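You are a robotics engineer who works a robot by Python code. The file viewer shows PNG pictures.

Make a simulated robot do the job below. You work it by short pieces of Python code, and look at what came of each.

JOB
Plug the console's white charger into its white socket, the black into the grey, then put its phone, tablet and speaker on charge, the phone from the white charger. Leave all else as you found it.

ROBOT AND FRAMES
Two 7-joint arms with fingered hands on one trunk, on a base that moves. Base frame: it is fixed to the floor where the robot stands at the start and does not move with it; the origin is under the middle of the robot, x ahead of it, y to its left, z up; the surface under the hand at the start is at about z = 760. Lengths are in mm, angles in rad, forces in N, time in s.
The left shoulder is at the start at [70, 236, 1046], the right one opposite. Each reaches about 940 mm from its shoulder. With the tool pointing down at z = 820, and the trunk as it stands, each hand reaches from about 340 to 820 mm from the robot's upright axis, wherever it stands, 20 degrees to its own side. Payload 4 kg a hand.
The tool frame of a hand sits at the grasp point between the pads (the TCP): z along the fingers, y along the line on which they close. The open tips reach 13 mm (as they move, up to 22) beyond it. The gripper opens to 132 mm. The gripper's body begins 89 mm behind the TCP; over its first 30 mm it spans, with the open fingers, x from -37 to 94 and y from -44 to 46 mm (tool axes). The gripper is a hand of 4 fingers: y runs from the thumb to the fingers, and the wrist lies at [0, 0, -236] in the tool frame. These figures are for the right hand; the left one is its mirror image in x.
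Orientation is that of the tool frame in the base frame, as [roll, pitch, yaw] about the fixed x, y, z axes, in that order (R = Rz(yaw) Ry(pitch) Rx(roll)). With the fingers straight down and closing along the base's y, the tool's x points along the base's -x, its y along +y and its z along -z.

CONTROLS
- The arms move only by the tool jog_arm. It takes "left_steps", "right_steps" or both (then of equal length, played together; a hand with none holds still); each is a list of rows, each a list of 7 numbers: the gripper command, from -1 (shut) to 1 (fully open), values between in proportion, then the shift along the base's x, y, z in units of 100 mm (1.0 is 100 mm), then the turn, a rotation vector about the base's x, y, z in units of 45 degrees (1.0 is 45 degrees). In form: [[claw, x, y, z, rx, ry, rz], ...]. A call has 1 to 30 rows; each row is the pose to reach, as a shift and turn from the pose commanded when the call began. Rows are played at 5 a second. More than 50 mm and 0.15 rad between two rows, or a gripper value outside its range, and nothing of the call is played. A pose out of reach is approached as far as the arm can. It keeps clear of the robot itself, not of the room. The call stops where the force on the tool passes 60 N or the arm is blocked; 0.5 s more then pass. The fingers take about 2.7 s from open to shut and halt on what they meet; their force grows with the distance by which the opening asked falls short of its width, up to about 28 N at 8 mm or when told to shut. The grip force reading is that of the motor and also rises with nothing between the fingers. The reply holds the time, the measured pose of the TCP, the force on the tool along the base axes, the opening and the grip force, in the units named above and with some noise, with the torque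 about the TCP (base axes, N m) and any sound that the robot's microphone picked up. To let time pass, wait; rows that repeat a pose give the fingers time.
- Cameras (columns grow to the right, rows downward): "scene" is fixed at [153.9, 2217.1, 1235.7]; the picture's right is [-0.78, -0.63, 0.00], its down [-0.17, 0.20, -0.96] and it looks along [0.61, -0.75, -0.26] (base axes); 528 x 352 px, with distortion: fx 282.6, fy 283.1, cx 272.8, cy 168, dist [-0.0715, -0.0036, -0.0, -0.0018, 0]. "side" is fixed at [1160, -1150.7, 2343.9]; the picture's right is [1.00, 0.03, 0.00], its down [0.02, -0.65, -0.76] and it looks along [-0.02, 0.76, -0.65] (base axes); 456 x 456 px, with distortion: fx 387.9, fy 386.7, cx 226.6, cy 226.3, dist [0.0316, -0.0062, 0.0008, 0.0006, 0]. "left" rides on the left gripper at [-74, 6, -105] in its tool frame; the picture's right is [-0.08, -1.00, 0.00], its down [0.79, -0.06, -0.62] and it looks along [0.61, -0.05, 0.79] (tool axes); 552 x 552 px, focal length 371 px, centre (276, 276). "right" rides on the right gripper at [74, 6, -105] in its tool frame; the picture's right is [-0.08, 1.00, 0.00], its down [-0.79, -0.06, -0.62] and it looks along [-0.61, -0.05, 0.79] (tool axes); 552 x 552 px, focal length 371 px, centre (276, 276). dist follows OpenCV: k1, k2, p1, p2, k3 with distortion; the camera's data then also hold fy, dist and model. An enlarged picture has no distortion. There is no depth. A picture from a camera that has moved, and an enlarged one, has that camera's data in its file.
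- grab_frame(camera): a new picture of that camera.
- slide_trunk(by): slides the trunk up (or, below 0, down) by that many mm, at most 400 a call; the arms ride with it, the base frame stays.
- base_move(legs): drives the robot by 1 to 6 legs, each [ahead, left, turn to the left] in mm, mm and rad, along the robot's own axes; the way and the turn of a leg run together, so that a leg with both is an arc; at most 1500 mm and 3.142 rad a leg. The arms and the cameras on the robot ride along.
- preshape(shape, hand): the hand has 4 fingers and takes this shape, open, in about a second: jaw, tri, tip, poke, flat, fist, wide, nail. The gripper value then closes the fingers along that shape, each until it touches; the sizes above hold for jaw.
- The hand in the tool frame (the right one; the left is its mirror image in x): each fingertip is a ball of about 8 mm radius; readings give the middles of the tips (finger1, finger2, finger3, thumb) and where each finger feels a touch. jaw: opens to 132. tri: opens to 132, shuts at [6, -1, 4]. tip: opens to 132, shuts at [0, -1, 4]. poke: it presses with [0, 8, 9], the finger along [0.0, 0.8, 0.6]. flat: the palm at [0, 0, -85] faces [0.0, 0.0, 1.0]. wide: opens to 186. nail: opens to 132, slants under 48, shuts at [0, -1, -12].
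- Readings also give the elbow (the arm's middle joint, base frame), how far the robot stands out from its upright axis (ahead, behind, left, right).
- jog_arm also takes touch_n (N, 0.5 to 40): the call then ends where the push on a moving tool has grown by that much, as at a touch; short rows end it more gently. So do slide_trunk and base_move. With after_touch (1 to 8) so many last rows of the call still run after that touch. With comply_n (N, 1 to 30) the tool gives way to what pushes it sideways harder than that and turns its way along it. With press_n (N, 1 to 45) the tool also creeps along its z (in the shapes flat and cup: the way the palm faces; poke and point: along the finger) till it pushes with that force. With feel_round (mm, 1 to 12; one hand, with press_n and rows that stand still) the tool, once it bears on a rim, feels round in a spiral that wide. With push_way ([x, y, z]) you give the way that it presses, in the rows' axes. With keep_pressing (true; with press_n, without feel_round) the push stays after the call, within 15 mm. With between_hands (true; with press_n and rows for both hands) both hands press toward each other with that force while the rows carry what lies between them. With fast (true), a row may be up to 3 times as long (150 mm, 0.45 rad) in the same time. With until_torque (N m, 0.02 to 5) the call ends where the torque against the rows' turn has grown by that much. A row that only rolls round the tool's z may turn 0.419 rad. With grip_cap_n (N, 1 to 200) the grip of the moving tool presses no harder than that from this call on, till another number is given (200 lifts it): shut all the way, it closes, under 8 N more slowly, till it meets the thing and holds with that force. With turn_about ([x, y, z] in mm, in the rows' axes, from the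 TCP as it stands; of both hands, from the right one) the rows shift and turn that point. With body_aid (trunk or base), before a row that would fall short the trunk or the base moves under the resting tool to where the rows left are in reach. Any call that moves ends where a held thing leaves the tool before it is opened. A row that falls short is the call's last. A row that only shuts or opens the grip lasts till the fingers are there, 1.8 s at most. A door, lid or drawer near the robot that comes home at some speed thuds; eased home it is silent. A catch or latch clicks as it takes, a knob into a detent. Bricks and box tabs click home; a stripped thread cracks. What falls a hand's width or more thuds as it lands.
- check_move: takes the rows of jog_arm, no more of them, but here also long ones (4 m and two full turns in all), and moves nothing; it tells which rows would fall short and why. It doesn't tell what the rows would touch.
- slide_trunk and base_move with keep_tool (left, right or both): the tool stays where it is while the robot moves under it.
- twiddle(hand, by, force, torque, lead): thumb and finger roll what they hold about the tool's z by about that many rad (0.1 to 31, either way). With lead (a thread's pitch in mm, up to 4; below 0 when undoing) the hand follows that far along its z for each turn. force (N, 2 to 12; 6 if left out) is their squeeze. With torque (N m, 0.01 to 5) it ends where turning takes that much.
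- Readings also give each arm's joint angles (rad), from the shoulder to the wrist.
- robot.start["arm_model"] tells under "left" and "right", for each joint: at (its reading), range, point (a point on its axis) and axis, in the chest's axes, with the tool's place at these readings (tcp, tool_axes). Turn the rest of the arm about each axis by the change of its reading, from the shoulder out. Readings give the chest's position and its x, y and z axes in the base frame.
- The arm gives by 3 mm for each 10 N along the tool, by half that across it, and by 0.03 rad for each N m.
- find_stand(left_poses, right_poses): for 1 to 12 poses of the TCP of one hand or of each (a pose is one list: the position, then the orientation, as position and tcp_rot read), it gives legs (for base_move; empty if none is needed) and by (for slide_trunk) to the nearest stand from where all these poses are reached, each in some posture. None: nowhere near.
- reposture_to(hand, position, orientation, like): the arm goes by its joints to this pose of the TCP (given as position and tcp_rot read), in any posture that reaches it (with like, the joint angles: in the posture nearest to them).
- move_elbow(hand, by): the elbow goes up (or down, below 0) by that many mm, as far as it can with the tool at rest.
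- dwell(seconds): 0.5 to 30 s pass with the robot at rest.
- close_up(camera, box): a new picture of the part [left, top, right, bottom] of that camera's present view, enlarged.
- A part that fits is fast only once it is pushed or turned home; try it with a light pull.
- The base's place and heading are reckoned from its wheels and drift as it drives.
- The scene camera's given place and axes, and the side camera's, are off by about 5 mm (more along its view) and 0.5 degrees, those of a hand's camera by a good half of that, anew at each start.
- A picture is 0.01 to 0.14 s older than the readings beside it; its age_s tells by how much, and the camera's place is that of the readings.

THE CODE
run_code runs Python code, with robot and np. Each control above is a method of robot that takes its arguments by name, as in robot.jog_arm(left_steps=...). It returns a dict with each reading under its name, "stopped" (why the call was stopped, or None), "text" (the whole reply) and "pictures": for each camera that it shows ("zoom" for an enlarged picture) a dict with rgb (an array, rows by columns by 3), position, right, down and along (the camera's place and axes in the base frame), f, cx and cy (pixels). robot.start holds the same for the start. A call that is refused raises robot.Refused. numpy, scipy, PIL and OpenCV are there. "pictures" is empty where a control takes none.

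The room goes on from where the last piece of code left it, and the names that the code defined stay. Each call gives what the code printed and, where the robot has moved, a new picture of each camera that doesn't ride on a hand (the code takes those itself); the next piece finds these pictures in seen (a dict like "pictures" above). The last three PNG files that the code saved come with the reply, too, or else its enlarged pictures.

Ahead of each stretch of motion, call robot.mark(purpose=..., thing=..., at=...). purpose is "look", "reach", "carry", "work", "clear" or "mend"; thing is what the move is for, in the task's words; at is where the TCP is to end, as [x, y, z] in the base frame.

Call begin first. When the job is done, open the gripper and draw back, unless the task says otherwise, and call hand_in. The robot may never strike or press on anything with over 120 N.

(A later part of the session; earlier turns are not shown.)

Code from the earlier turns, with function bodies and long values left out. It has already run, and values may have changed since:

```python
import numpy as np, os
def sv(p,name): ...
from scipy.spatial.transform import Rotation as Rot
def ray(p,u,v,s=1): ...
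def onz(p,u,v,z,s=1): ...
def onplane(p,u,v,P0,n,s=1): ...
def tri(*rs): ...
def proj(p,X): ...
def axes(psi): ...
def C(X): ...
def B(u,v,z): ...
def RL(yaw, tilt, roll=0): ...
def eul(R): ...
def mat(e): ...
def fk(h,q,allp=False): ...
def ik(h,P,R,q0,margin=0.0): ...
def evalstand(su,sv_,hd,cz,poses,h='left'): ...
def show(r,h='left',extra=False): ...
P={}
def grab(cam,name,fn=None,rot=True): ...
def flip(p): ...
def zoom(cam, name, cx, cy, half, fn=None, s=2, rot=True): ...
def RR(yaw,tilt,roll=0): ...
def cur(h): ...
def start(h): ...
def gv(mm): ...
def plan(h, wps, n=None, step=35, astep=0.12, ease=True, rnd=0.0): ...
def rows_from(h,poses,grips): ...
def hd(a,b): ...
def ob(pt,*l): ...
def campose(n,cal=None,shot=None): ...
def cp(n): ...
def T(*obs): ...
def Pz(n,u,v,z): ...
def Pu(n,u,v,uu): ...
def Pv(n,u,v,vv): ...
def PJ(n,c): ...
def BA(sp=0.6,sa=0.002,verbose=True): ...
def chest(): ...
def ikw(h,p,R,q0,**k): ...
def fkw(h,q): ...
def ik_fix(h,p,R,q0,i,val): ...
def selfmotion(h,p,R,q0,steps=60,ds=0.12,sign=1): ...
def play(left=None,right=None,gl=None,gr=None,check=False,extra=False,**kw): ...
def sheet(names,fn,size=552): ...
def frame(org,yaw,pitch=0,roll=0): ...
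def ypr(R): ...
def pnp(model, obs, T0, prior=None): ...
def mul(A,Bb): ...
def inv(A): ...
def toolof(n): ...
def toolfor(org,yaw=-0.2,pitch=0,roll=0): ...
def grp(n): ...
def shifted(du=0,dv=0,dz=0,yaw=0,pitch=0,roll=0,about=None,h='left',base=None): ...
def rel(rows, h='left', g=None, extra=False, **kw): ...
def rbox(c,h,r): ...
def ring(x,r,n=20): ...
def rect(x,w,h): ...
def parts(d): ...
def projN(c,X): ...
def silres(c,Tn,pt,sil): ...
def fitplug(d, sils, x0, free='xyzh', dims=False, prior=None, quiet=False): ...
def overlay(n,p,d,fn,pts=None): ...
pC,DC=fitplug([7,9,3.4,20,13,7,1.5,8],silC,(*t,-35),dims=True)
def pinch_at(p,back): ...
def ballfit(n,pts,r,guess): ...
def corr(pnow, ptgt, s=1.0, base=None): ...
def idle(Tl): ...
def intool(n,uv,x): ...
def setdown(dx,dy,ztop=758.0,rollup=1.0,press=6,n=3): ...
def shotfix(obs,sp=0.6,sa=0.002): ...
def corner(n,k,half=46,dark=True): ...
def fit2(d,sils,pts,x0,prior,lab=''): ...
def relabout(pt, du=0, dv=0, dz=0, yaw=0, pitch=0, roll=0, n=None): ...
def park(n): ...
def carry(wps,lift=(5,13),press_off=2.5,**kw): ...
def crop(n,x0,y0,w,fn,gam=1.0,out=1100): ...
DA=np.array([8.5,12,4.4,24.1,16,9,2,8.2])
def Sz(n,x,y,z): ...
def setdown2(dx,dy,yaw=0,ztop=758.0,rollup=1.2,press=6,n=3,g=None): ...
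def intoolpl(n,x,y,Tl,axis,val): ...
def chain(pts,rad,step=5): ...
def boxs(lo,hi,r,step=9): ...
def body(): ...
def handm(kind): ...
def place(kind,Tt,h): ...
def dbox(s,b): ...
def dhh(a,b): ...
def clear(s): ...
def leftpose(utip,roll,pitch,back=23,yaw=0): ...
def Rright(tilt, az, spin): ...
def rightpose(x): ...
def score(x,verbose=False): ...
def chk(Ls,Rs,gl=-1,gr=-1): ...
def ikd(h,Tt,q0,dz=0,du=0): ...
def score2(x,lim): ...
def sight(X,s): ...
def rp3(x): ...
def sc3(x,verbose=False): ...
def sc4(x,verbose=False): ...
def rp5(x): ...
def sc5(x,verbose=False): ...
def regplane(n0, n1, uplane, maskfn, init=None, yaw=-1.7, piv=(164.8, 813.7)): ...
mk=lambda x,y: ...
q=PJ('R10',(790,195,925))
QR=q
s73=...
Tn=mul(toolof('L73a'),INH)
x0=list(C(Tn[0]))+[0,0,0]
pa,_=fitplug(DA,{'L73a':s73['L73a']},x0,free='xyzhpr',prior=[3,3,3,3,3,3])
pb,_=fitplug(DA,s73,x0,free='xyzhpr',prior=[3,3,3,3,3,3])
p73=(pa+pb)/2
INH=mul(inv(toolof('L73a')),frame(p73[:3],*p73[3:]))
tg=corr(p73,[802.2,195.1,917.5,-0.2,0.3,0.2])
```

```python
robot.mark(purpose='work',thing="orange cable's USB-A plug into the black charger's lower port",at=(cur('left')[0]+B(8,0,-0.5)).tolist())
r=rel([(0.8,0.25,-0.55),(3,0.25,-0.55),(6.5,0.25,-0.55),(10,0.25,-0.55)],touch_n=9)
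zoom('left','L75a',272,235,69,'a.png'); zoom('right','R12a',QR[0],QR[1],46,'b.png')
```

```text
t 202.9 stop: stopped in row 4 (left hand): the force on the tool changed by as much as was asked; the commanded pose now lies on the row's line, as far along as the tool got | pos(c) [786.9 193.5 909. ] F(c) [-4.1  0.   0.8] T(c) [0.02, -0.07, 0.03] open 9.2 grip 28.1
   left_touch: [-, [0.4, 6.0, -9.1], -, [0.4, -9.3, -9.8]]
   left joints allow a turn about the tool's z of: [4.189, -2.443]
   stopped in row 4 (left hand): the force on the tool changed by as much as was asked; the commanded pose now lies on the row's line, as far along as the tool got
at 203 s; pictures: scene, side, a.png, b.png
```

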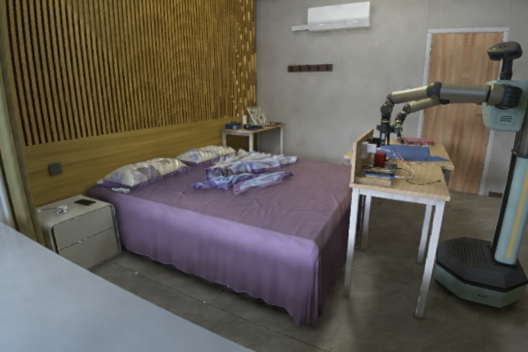

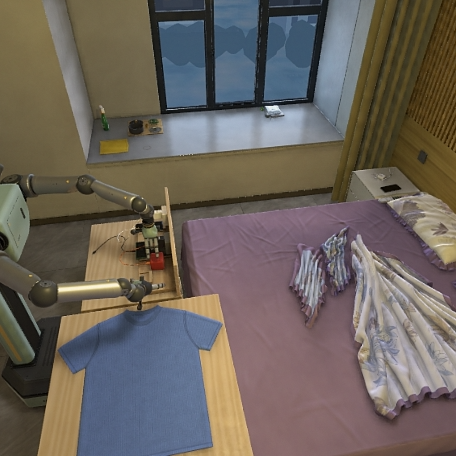

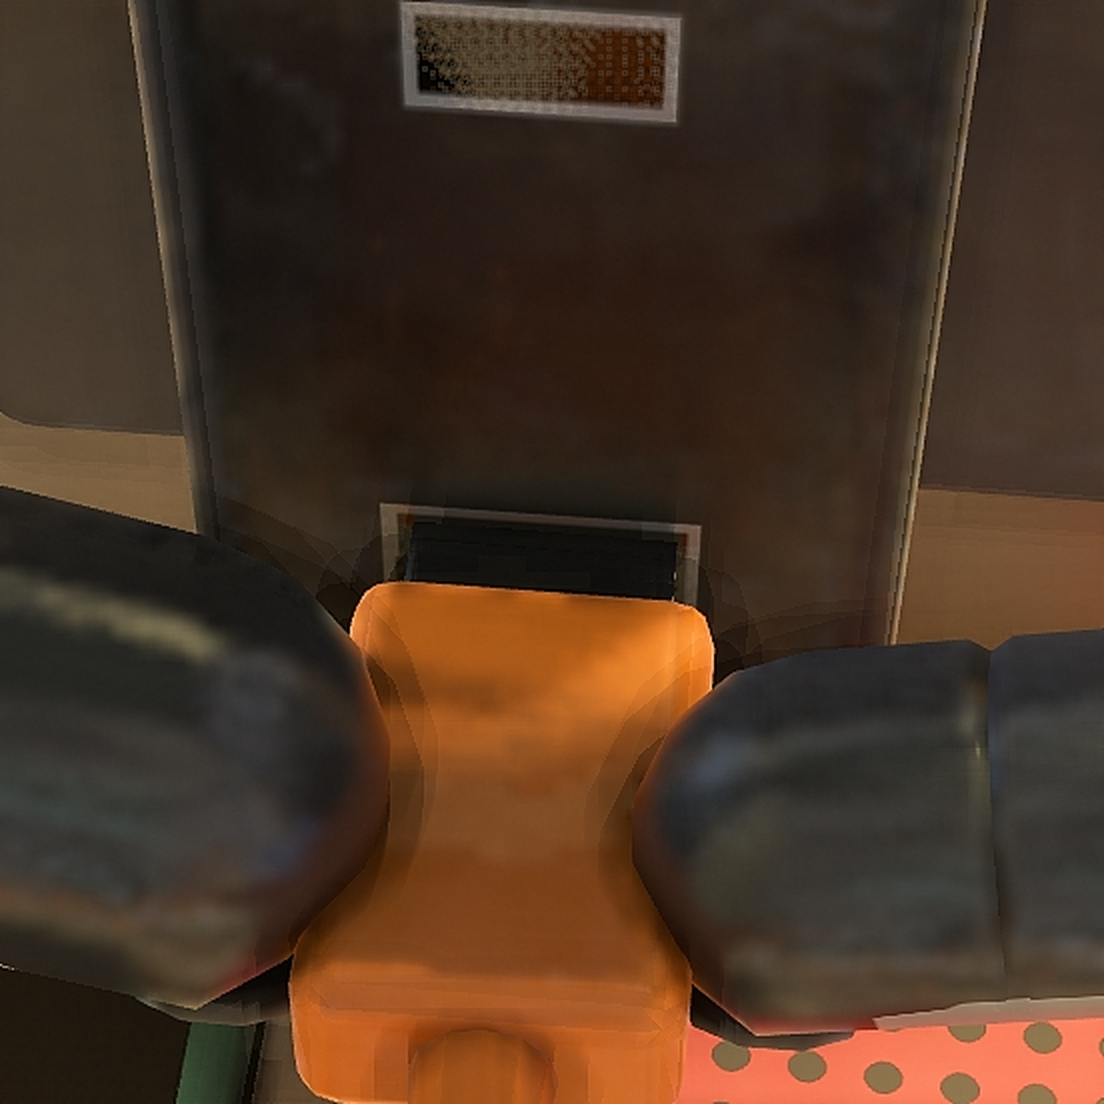

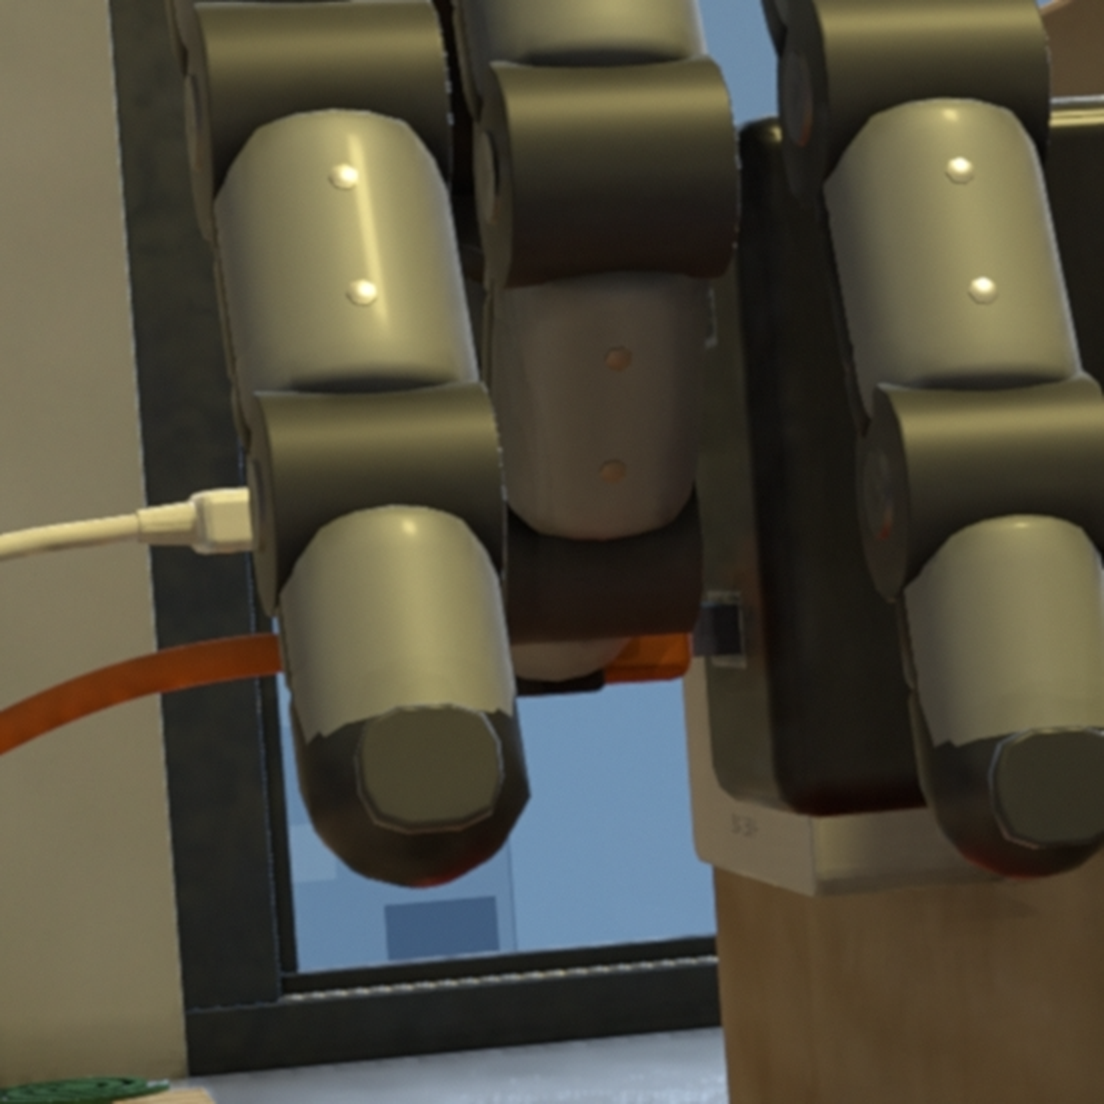

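```python
r=rel([(2.2,0,0),(4,0,0),(4,0,0),(-0.5,0,0)])
zoom('right','R13a',QR[0],QR[1],46,'b.png')
robot.mark(purpose='clear',thing="orange cable's USB-A plug",at=B(775,194,945).tolist())
r=rel([(0,0,0),(-1,0,8),(-8,0,28)],g=gv(27))
zoom('left','L76a',272,300,80,'a.png'); zoom('right','R14a',QR[0],QR[1],46,'c.png')
```

```text
t 204.0 stop: None | pos(c) [787.1 194.5 907.8] F(c) [-3.2 -0.4  2.4] T(c) [0.02, -0.13, 0.0] open 9.2 grip 28.4
   left_touch: [-, [0.0, 5.6, -7.9], -, [-0.3, -10.4, -10.0]]
   left joints allow a turn about the tool's z of: [4.189, -2.443]
t 206.1 stop: None | pos(c) [777.6 195.1 935.3] F(c) [-0.7  0.6 -0.4] T(c) [0.01, 0.03, 0.01] open 28.1 grip 0.1
   left joints allow a turn about the tool's z of: [4.189, -2.269]
at 206 s; pictures: scene, side, b.png, a.png, c.png
```

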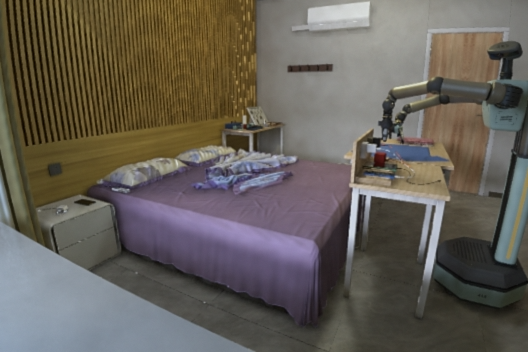

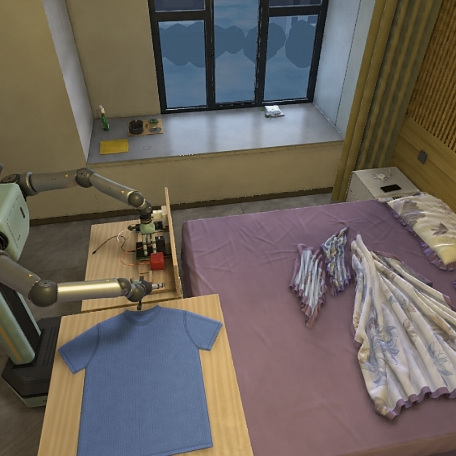

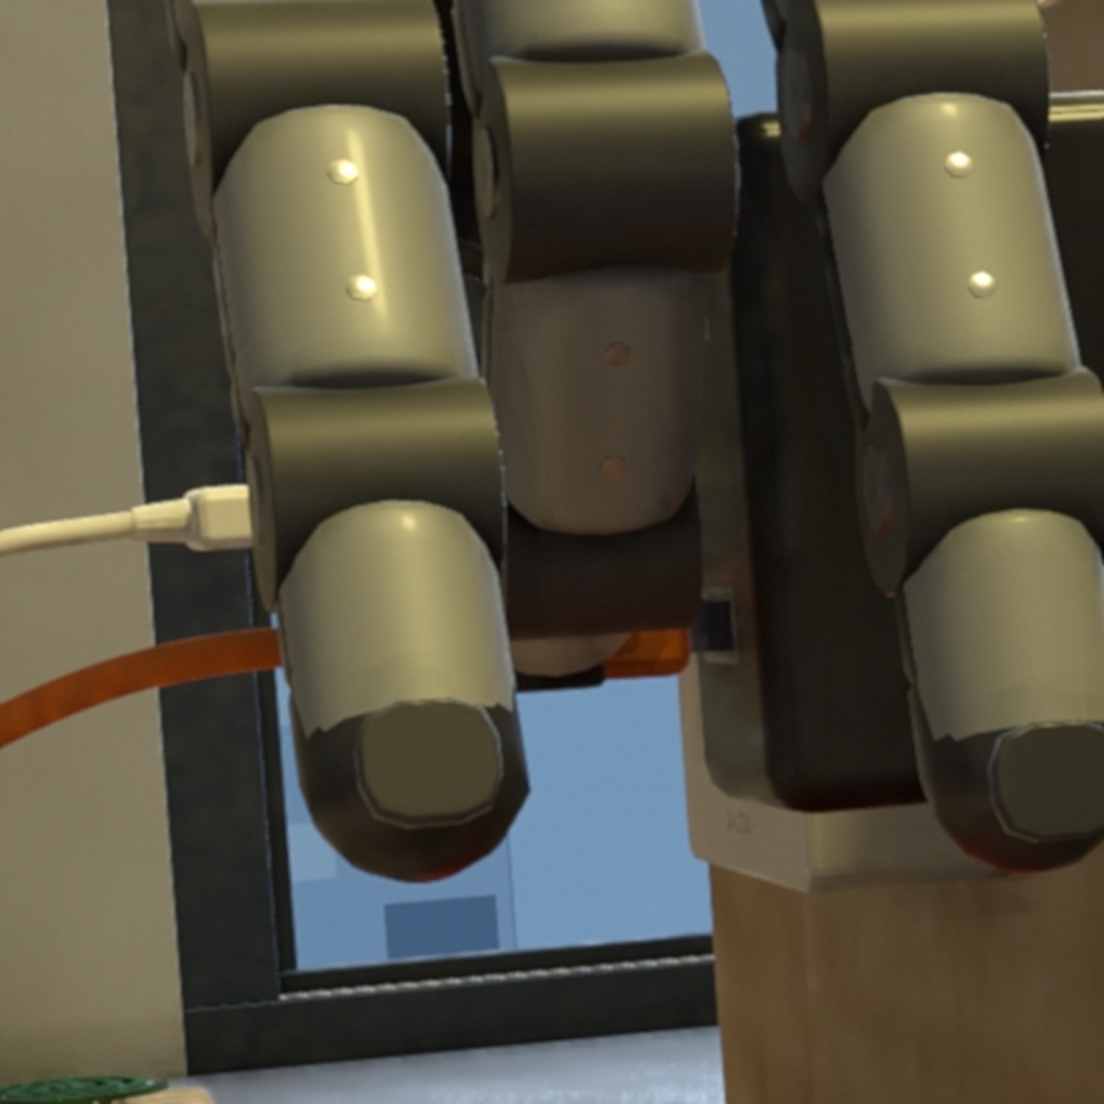

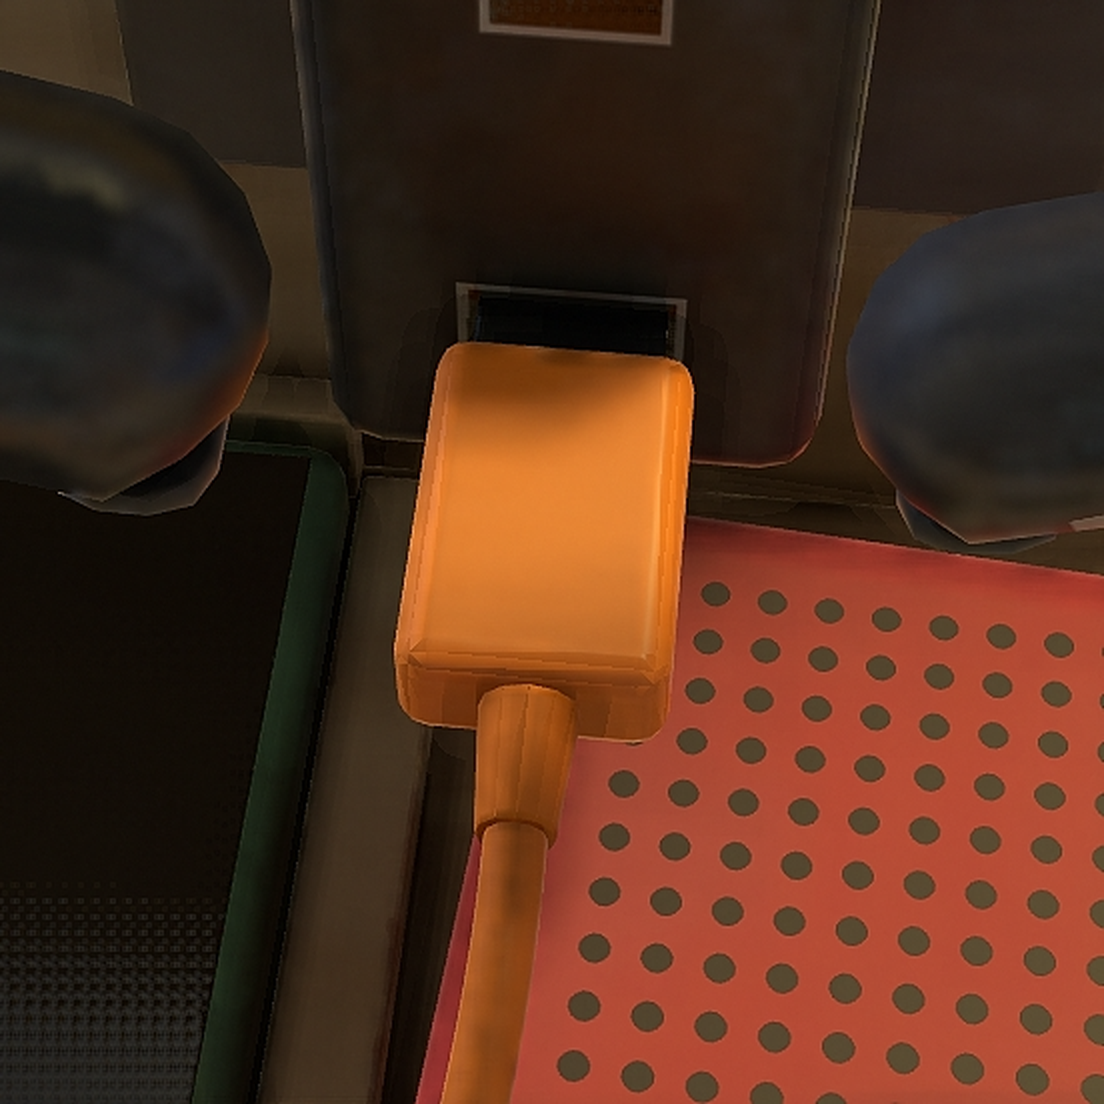

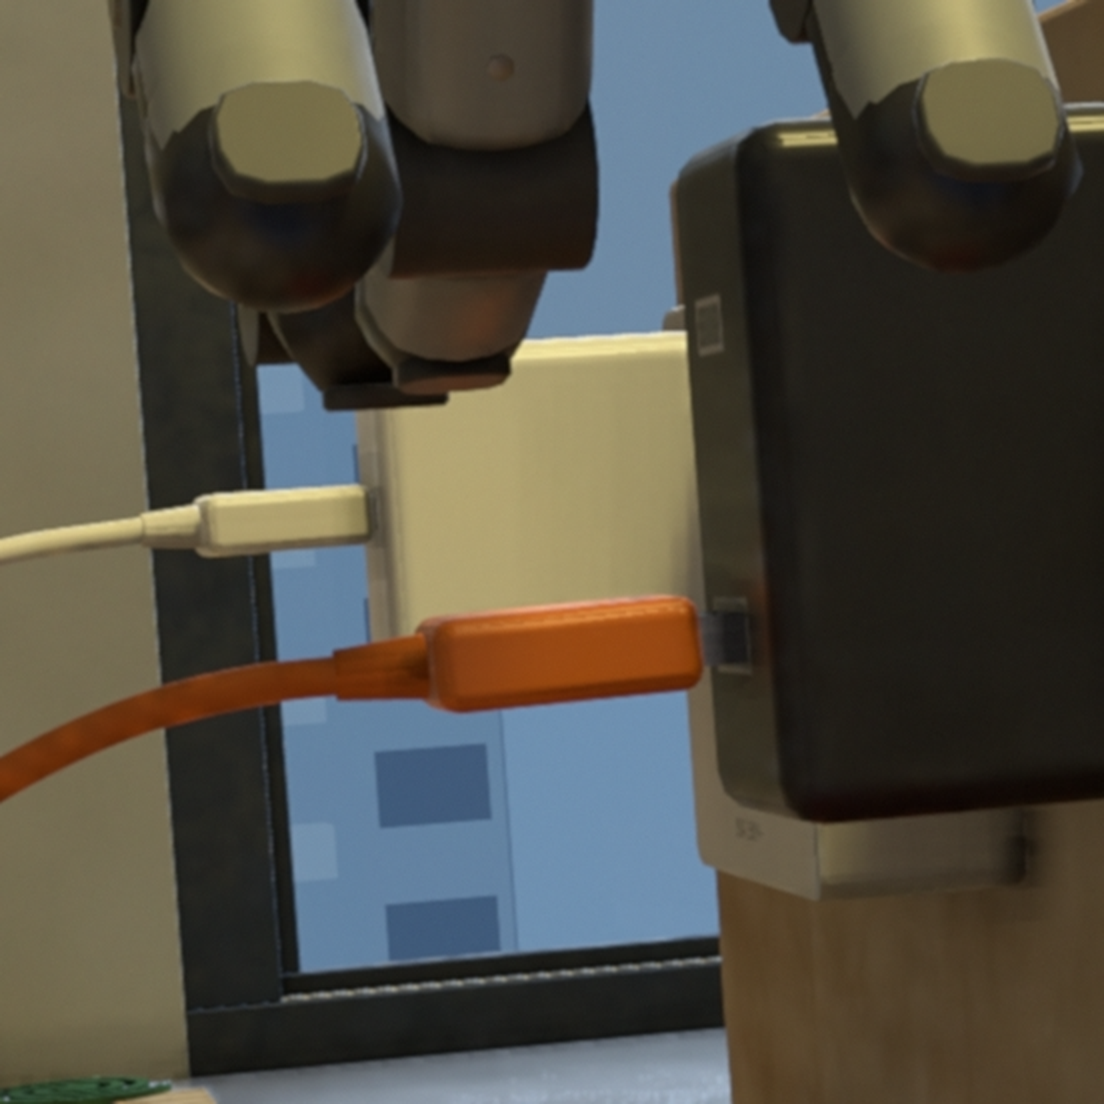

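```python
q=PJ('R10',(800,435,931.5)); zoom('right','R14b',q[0],q[1],23,'a.png')
p=zoom('side','SD76',125,258,45,'b.png'); qq=dict(p); qq['position']=np.array(qq['position'])+B(6,3,0); P['S1g']=qq
zoom('scene','SC76',377,153,12,'c.png')
```

```text
at 206 s; pictures: a.png, b.png, c.png
```

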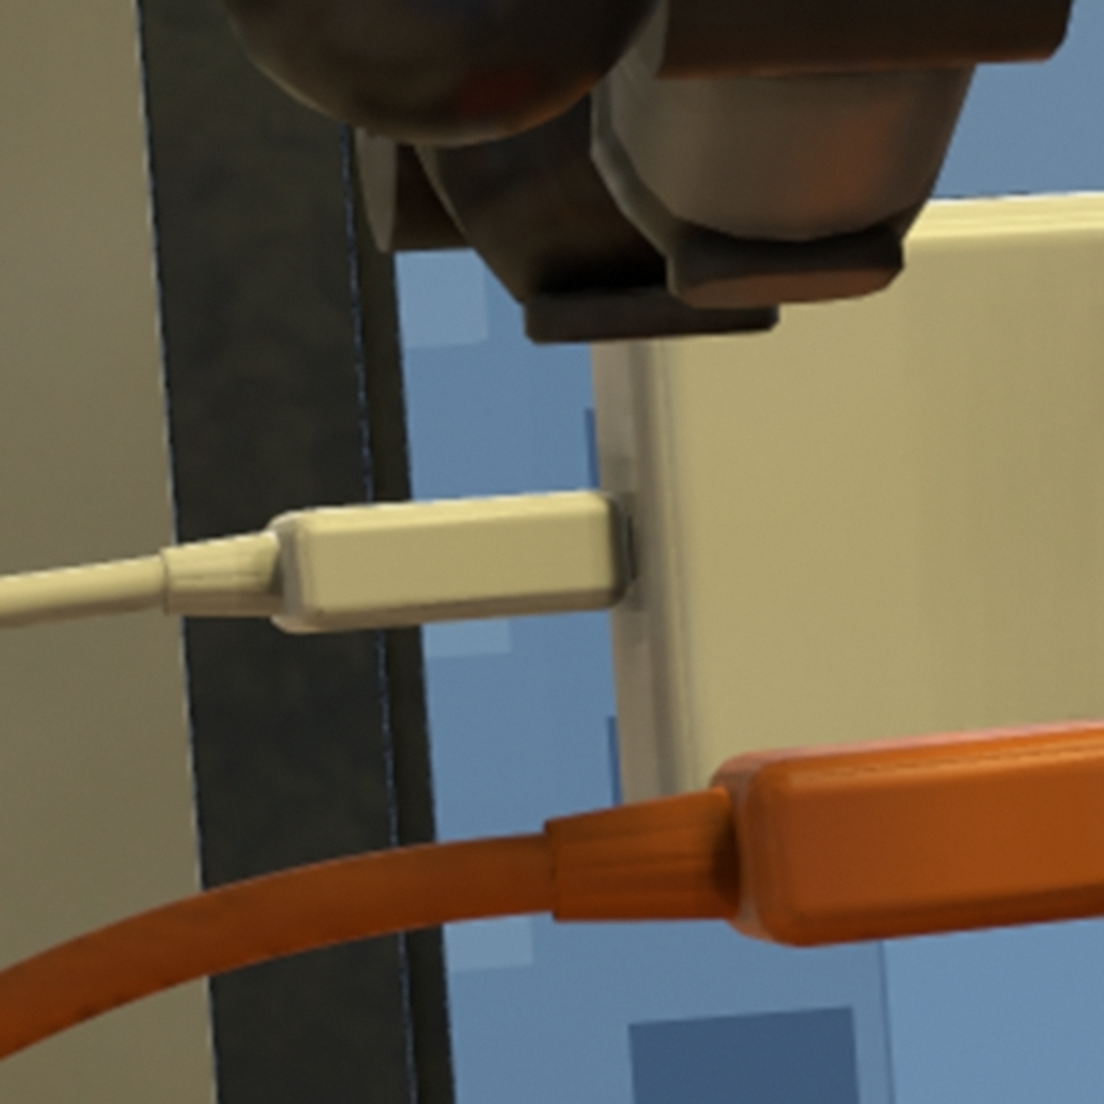

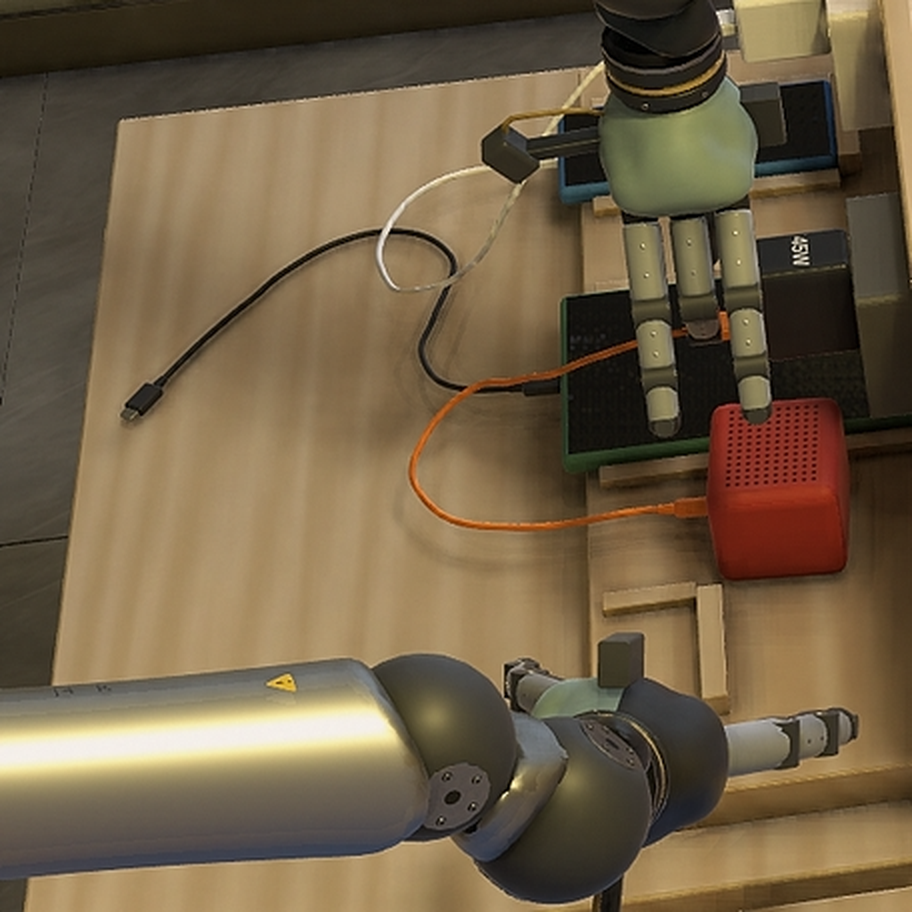

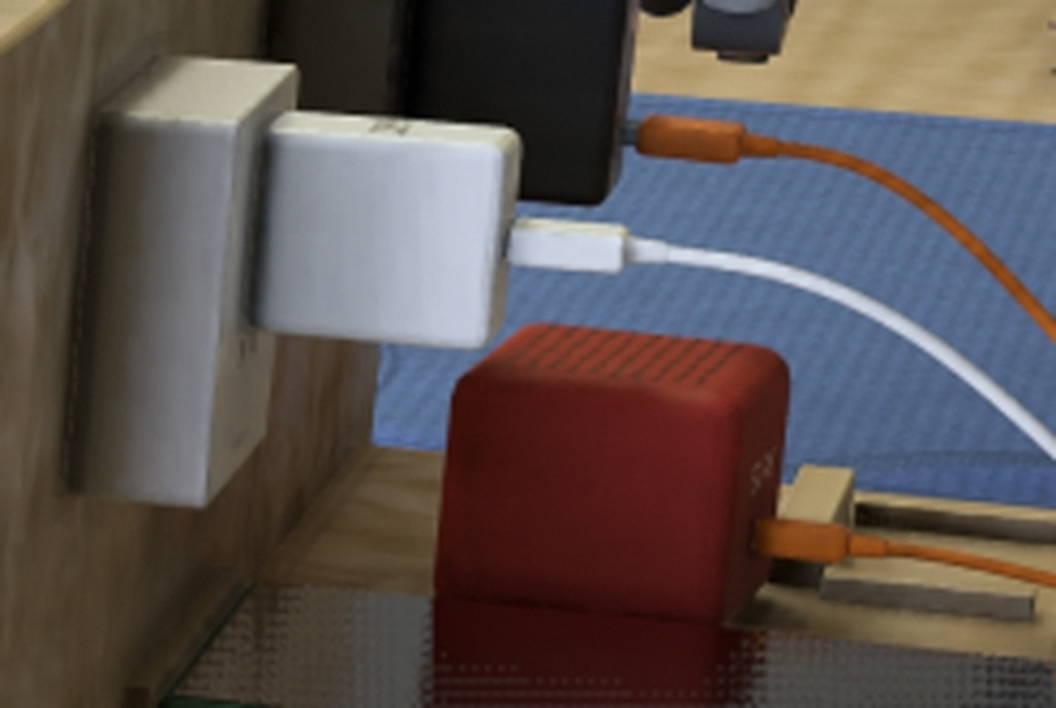

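```python
a_,b_=Pz('S1g',127,419,765),Pz('S1g',160,384,765); print(a_,b_)
hov=(B(446.7,364.8,781),RL(-123,0))
pl=plan('left',[(B(725,210,955),RL(-8,0)),(B(540,315,905),RL(-85,0)),(B(452,362,812),RL(-121,0)),hov],rnd=1.0,astep=0.13); print(len(pl))
robot.mark(purpose='reach',thing="black cable's free USB-C plug (for the black charger)",at=hov[0].tolist())
r=play(pl,gl=gv(21),extra=True)
grab('left','L77','a.png'); q=PJ('L77',(443,359,765)); print(q); zoom('left','L77a',q[0],q[1],60,'b.png')
```

```text
[435.2 346.6 765. ] [452.  372.6 765. ]
20
t 211.1 stop: None | pos(c) [446.4 363.4 781.4] F(c) [ 0.4  0.2 -0.4] T(c) [-0.0, -0.01, -0.02] open 21.5 grip 0.0
   left_tcp_rot: [3.136, 0.004, -1.927]
   left_fingertips: [[-22.6, 101.8, -11.4], [0.1, 18.3, -10.9], [23.4, 102.6, -10.9], [0.2, -21.0, -12.8]]
   left_joint angles: [1.546, 0.883, -2.147, 2.231, -1.096, -0.363, -0.838]
   left_elbow: [277.0, 692.6, 1228.4]
   left joints allow a turn about the tool's z of: [2.094, -3.84]
   off aim [-0.3 -1.4  0.4] [0.37, 0.14, -0.11]
[274.8 304.5]
at 211 s; pictures: scene, side, a.png, b.png
```

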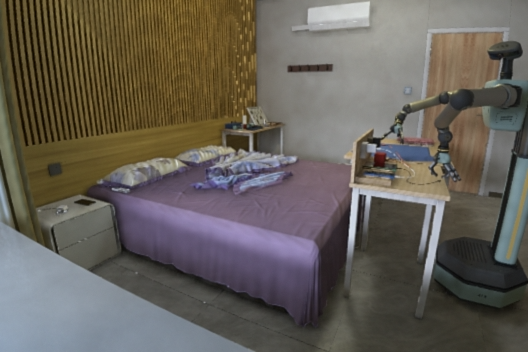

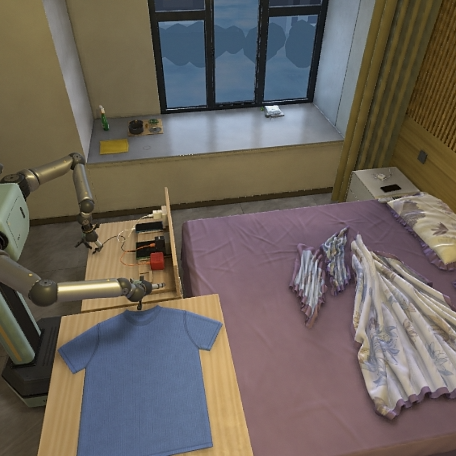

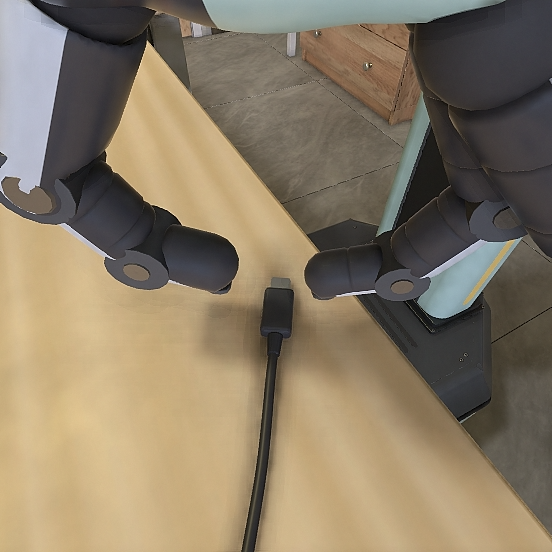

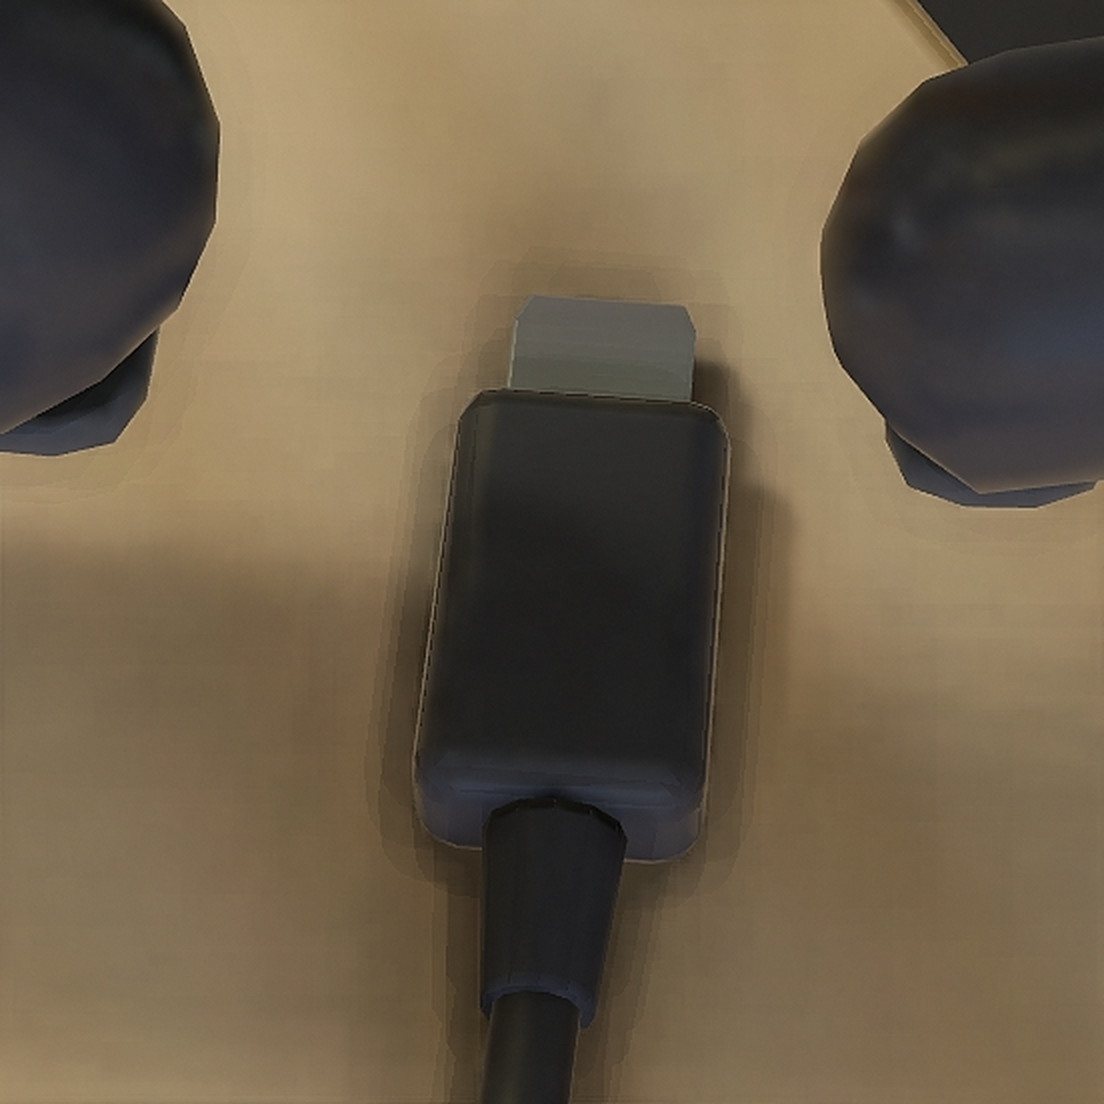

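```python
s77={'L77a':{'m':[(531,296),(610,301),(687,307),(515,320),(509,385),(696,332),(691,398)],'b':[(483,391),(458,422),(414,775),(418,822),(440,845),(662,862),(694,846),(707,790),(729,440),(712,406)],'r':[(483,830),(481,1005),(627,840),(596,1015)]}}
p77,_=fitplug(DC,s77,[435.2,346.6,765.3,-123,0,0],free='xyzh',prior=[5,5,0.7,10,1,1])
Tt=toolof('L77a'); q=Tt[1].T@(B(*(pinch_at(p77,20.3)))-Tt[0]); hy=ypr(Tt[1]@np.diag([1,-1,-1]))[0]; print('pinch in tool',q,hy)
assert abs(q[0])<6 and abs(q[1])<5
r=setdown2(q[0]-0.3,q[1]+0.6,yaw=p77[3]-hy,rollup=1.2)
zoom('left','L78a',272,262,60,'a.png')
```

```text
fit rms 1.23 pose [434.41, 348.89, 765.35, -123.84, 0.0, 0.0] sd [0.08, 0.14, 0.24, 0.09] 
pinch in tool [-0.5  2.8 16.2] -123.18
t 212.0 stop: None | pos(c) [444.7 367.1 756.3] F(c) [0.9 0.6 0.5] T(c) [0.02, -0.01, 0.05] open 21.5 grip 0.1
   left joints allow a turn about the tool's z of: [2.094, -3.84]
   off aim [ 0.4 -0.2 -1.3] [0.31, 0.25, -0.3]
t 212.8 stop: None | pos(c) [445.5 366.5 756.7] F(c) [ 0.7 -0.1  6.1] T(c) [-0.0, -0.06, 0.03] open 22.1 grip 0.1
   left_tcp_rot: [3.121, 0.0, -1.942]
   left_mean force: [0.03, 0.57, 2.29]
   left_fingertips: [[-22.6, 101.8, -11.4], [0.5, 17.6, -10.9], [23.4, 102.6, -10.9], [-0.5, -19.6, -13.1]]
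   left_touch: [-, [0.9, 13.6, -3.1], -, [-0.2, -21.2, -3.2]]
   left_joint angles: [1.487, 0.864, -2.161, 2.168, -1.054, -0.386, -0.899]
   left_elbow: [281.1, 688.2, 1211.5]
   right_mean force: [0.33, 0.0, 0.16]
   left joints allow a turn about the tool's z of: [2.094, -3.84]
at 213 s; pictures: scene, side, a.png
```

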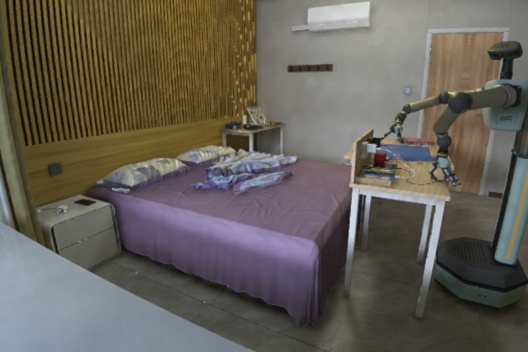

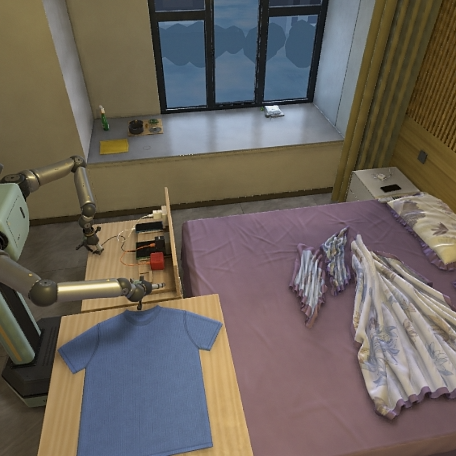

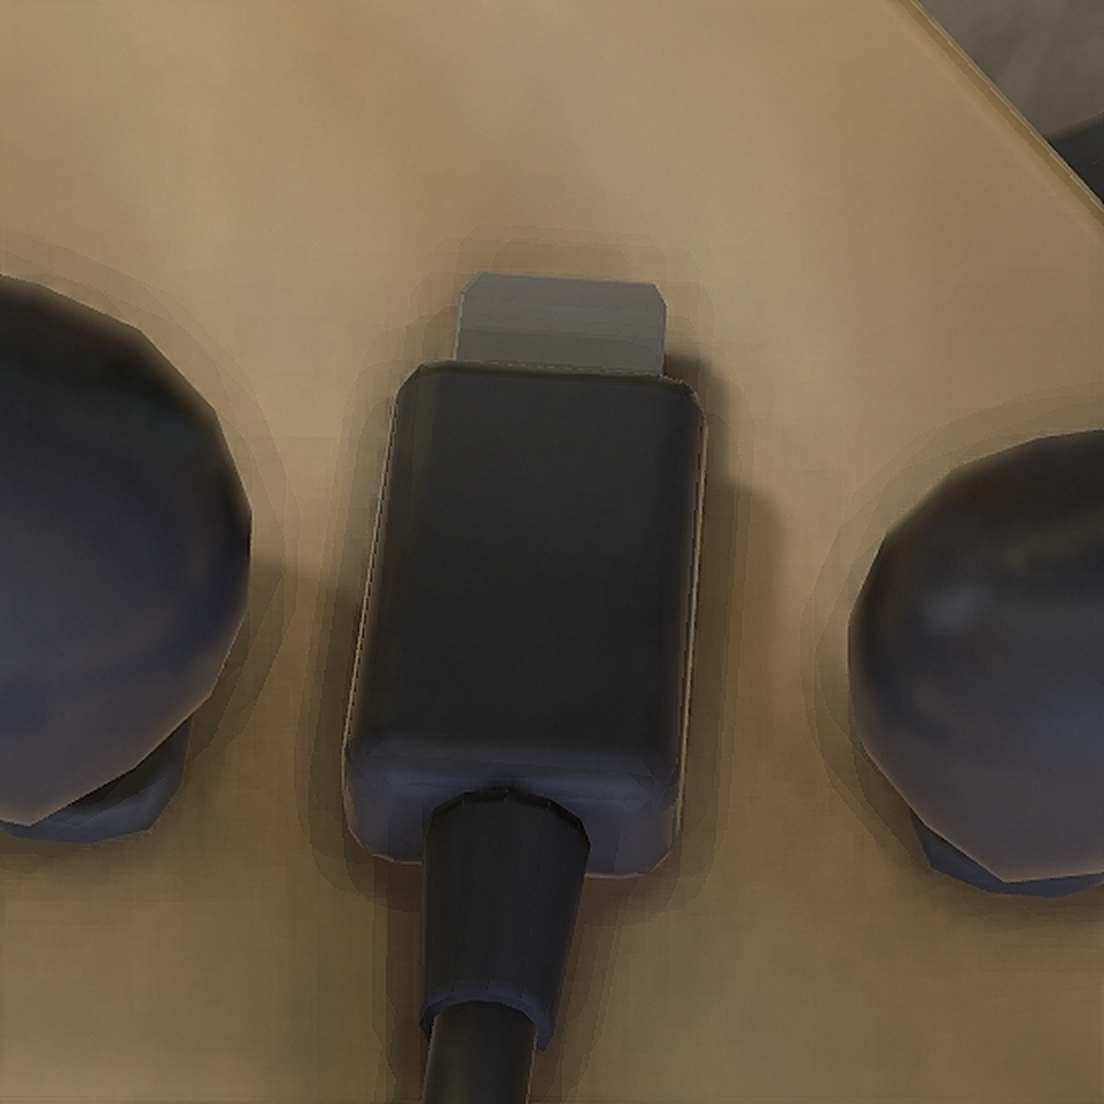

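```python
r=rel([(0,0,0)]*2,g=-1,press_n=6,grip_cap_n=26,extra=True)
zoom('left','L79a',272,262,60,'a.png')
```

```text
t 213.7 stop: None | pos(c) [445.4 365.6 756.7] F(c) [ 0.7 -0.3  7. ] T(c) [-0.03, -0.02, 0.01] open 10.0 grip 14.0
   left_tcp_rot: [3.119, 0.003, -1.941]
   left_mean force: [1.88, -0.06, 6.13]
   left_fingertips: [[-22.6, 101.8, -11.4], [0.1, 10.1, -10.6], [23.4, 102.6, -10.9], [0.7, -15.4, -12.5]]
   left_touch: [-, [-0.7, 8.9, -5.7], -, [0.0, -12.6, -5.2]]
   left_joint angles: [1.489, 0.864, -2.161, 2.169, -1.052, -0.387, -0.899]
   left_elbow: [281.1, 688.2, 1211.5]
   right_mean force: [0.31, 0.1, 0.31]
   left joints allow a turn about the tool's z of: [2.094, -3.84]
at 214 s; pictures: scene, side, a.png
```

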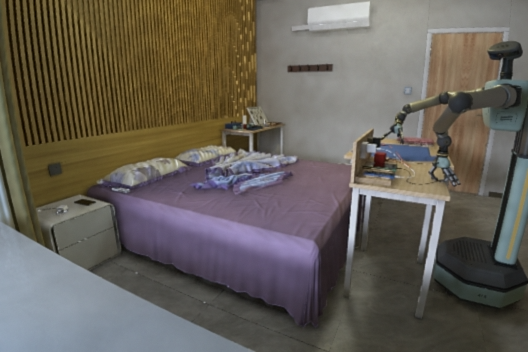

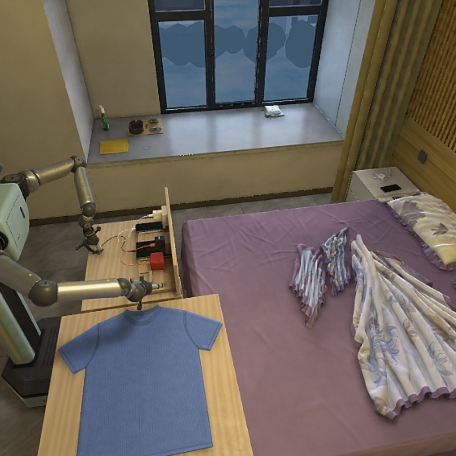

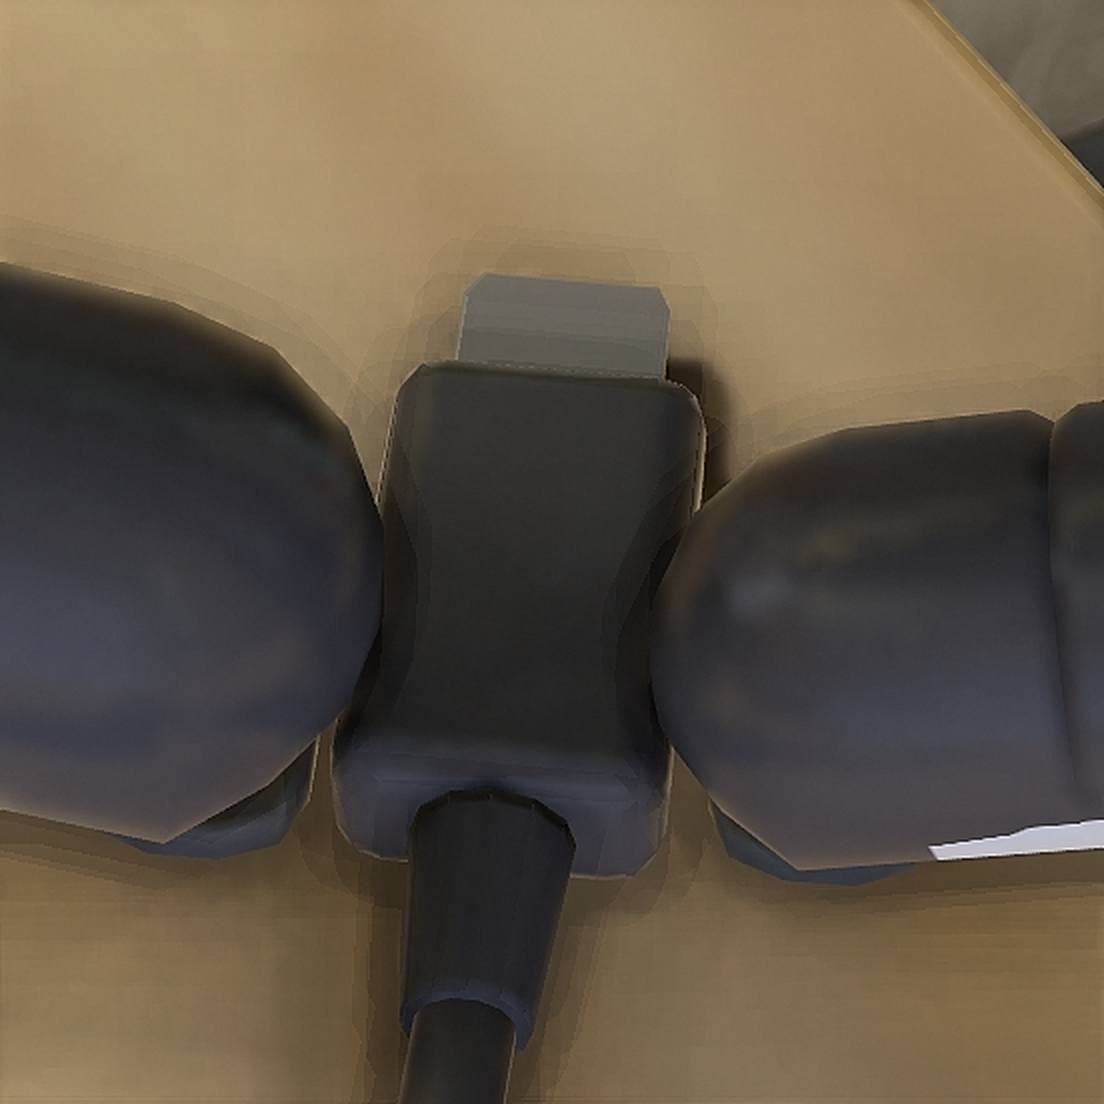

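```python
INH=(np.array([21.8,-0.6,-7.6]),np.diag([1.,-1,-1])@Rot.from_euler('x',0.6,degrees=True).as_matrix())
tg=toolfor((793,195,945.5),-0.2,0,0); print(C(tg[0]))
pl=carry([(B(462,335,800),RL(-112,0)),(B(510,265,865),RL(-72,0)),(B(600,222,932),RL(-25,0)),toolfor((735,196,950),-1,0,0),tg],lift=(1.5,5,13),press_off=1.0,rnd=0.8,step=36,astep=0.13)
print(len(pl))
robot.mark(purpose='carry',thing="black cable's USB-C plug to the black charger",at=tg[0].tolist())
r=play(pl,extra=True)
grab('left','L80'); zoom('left','L80a',272,245,60,'a.png'); zoom('right','R15a',QR[0],QR[1]-10,46,'b.png'); zoom('side','SD80',125,258,45,'c.png')
```

```text
[771.2 194.4 937.9]
23
t 219.5 stop: None | pos(c) [769.7 194.1 936.1] F(c) [-1.4  0.1  0. ] T(c) [0.03, -0.05, -0.03] open 5.1 grip 25.9
   left_tcp_rot: [3.13, 0.001, 0.225]
   left_fingertips: [[-23.0, 77.0, 4.4], [0.4, 10.0, -11.5], [23.0, 78.4, 2.2], [0.8, -13.7, -13.3]]
   left_touch: [-, [0.7, 4.1, -6.3], -, [0.5, -7.2, -6.9]]
   left_joint angles: [1.775, 0.038, -2.114, 0.867, -1.267, 0.501, 0.899]
   left_elbow: [425.8, 448.7, 1298.9]
   left joints allow a turn about the tool's z of: [4.189, -2.269]
   off aim [-1.5 -0.3 -2.8] [-0.06, 0.06, 0.39]
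at 219 s; pictures: scene, side, a.png, b.png, c.png
```

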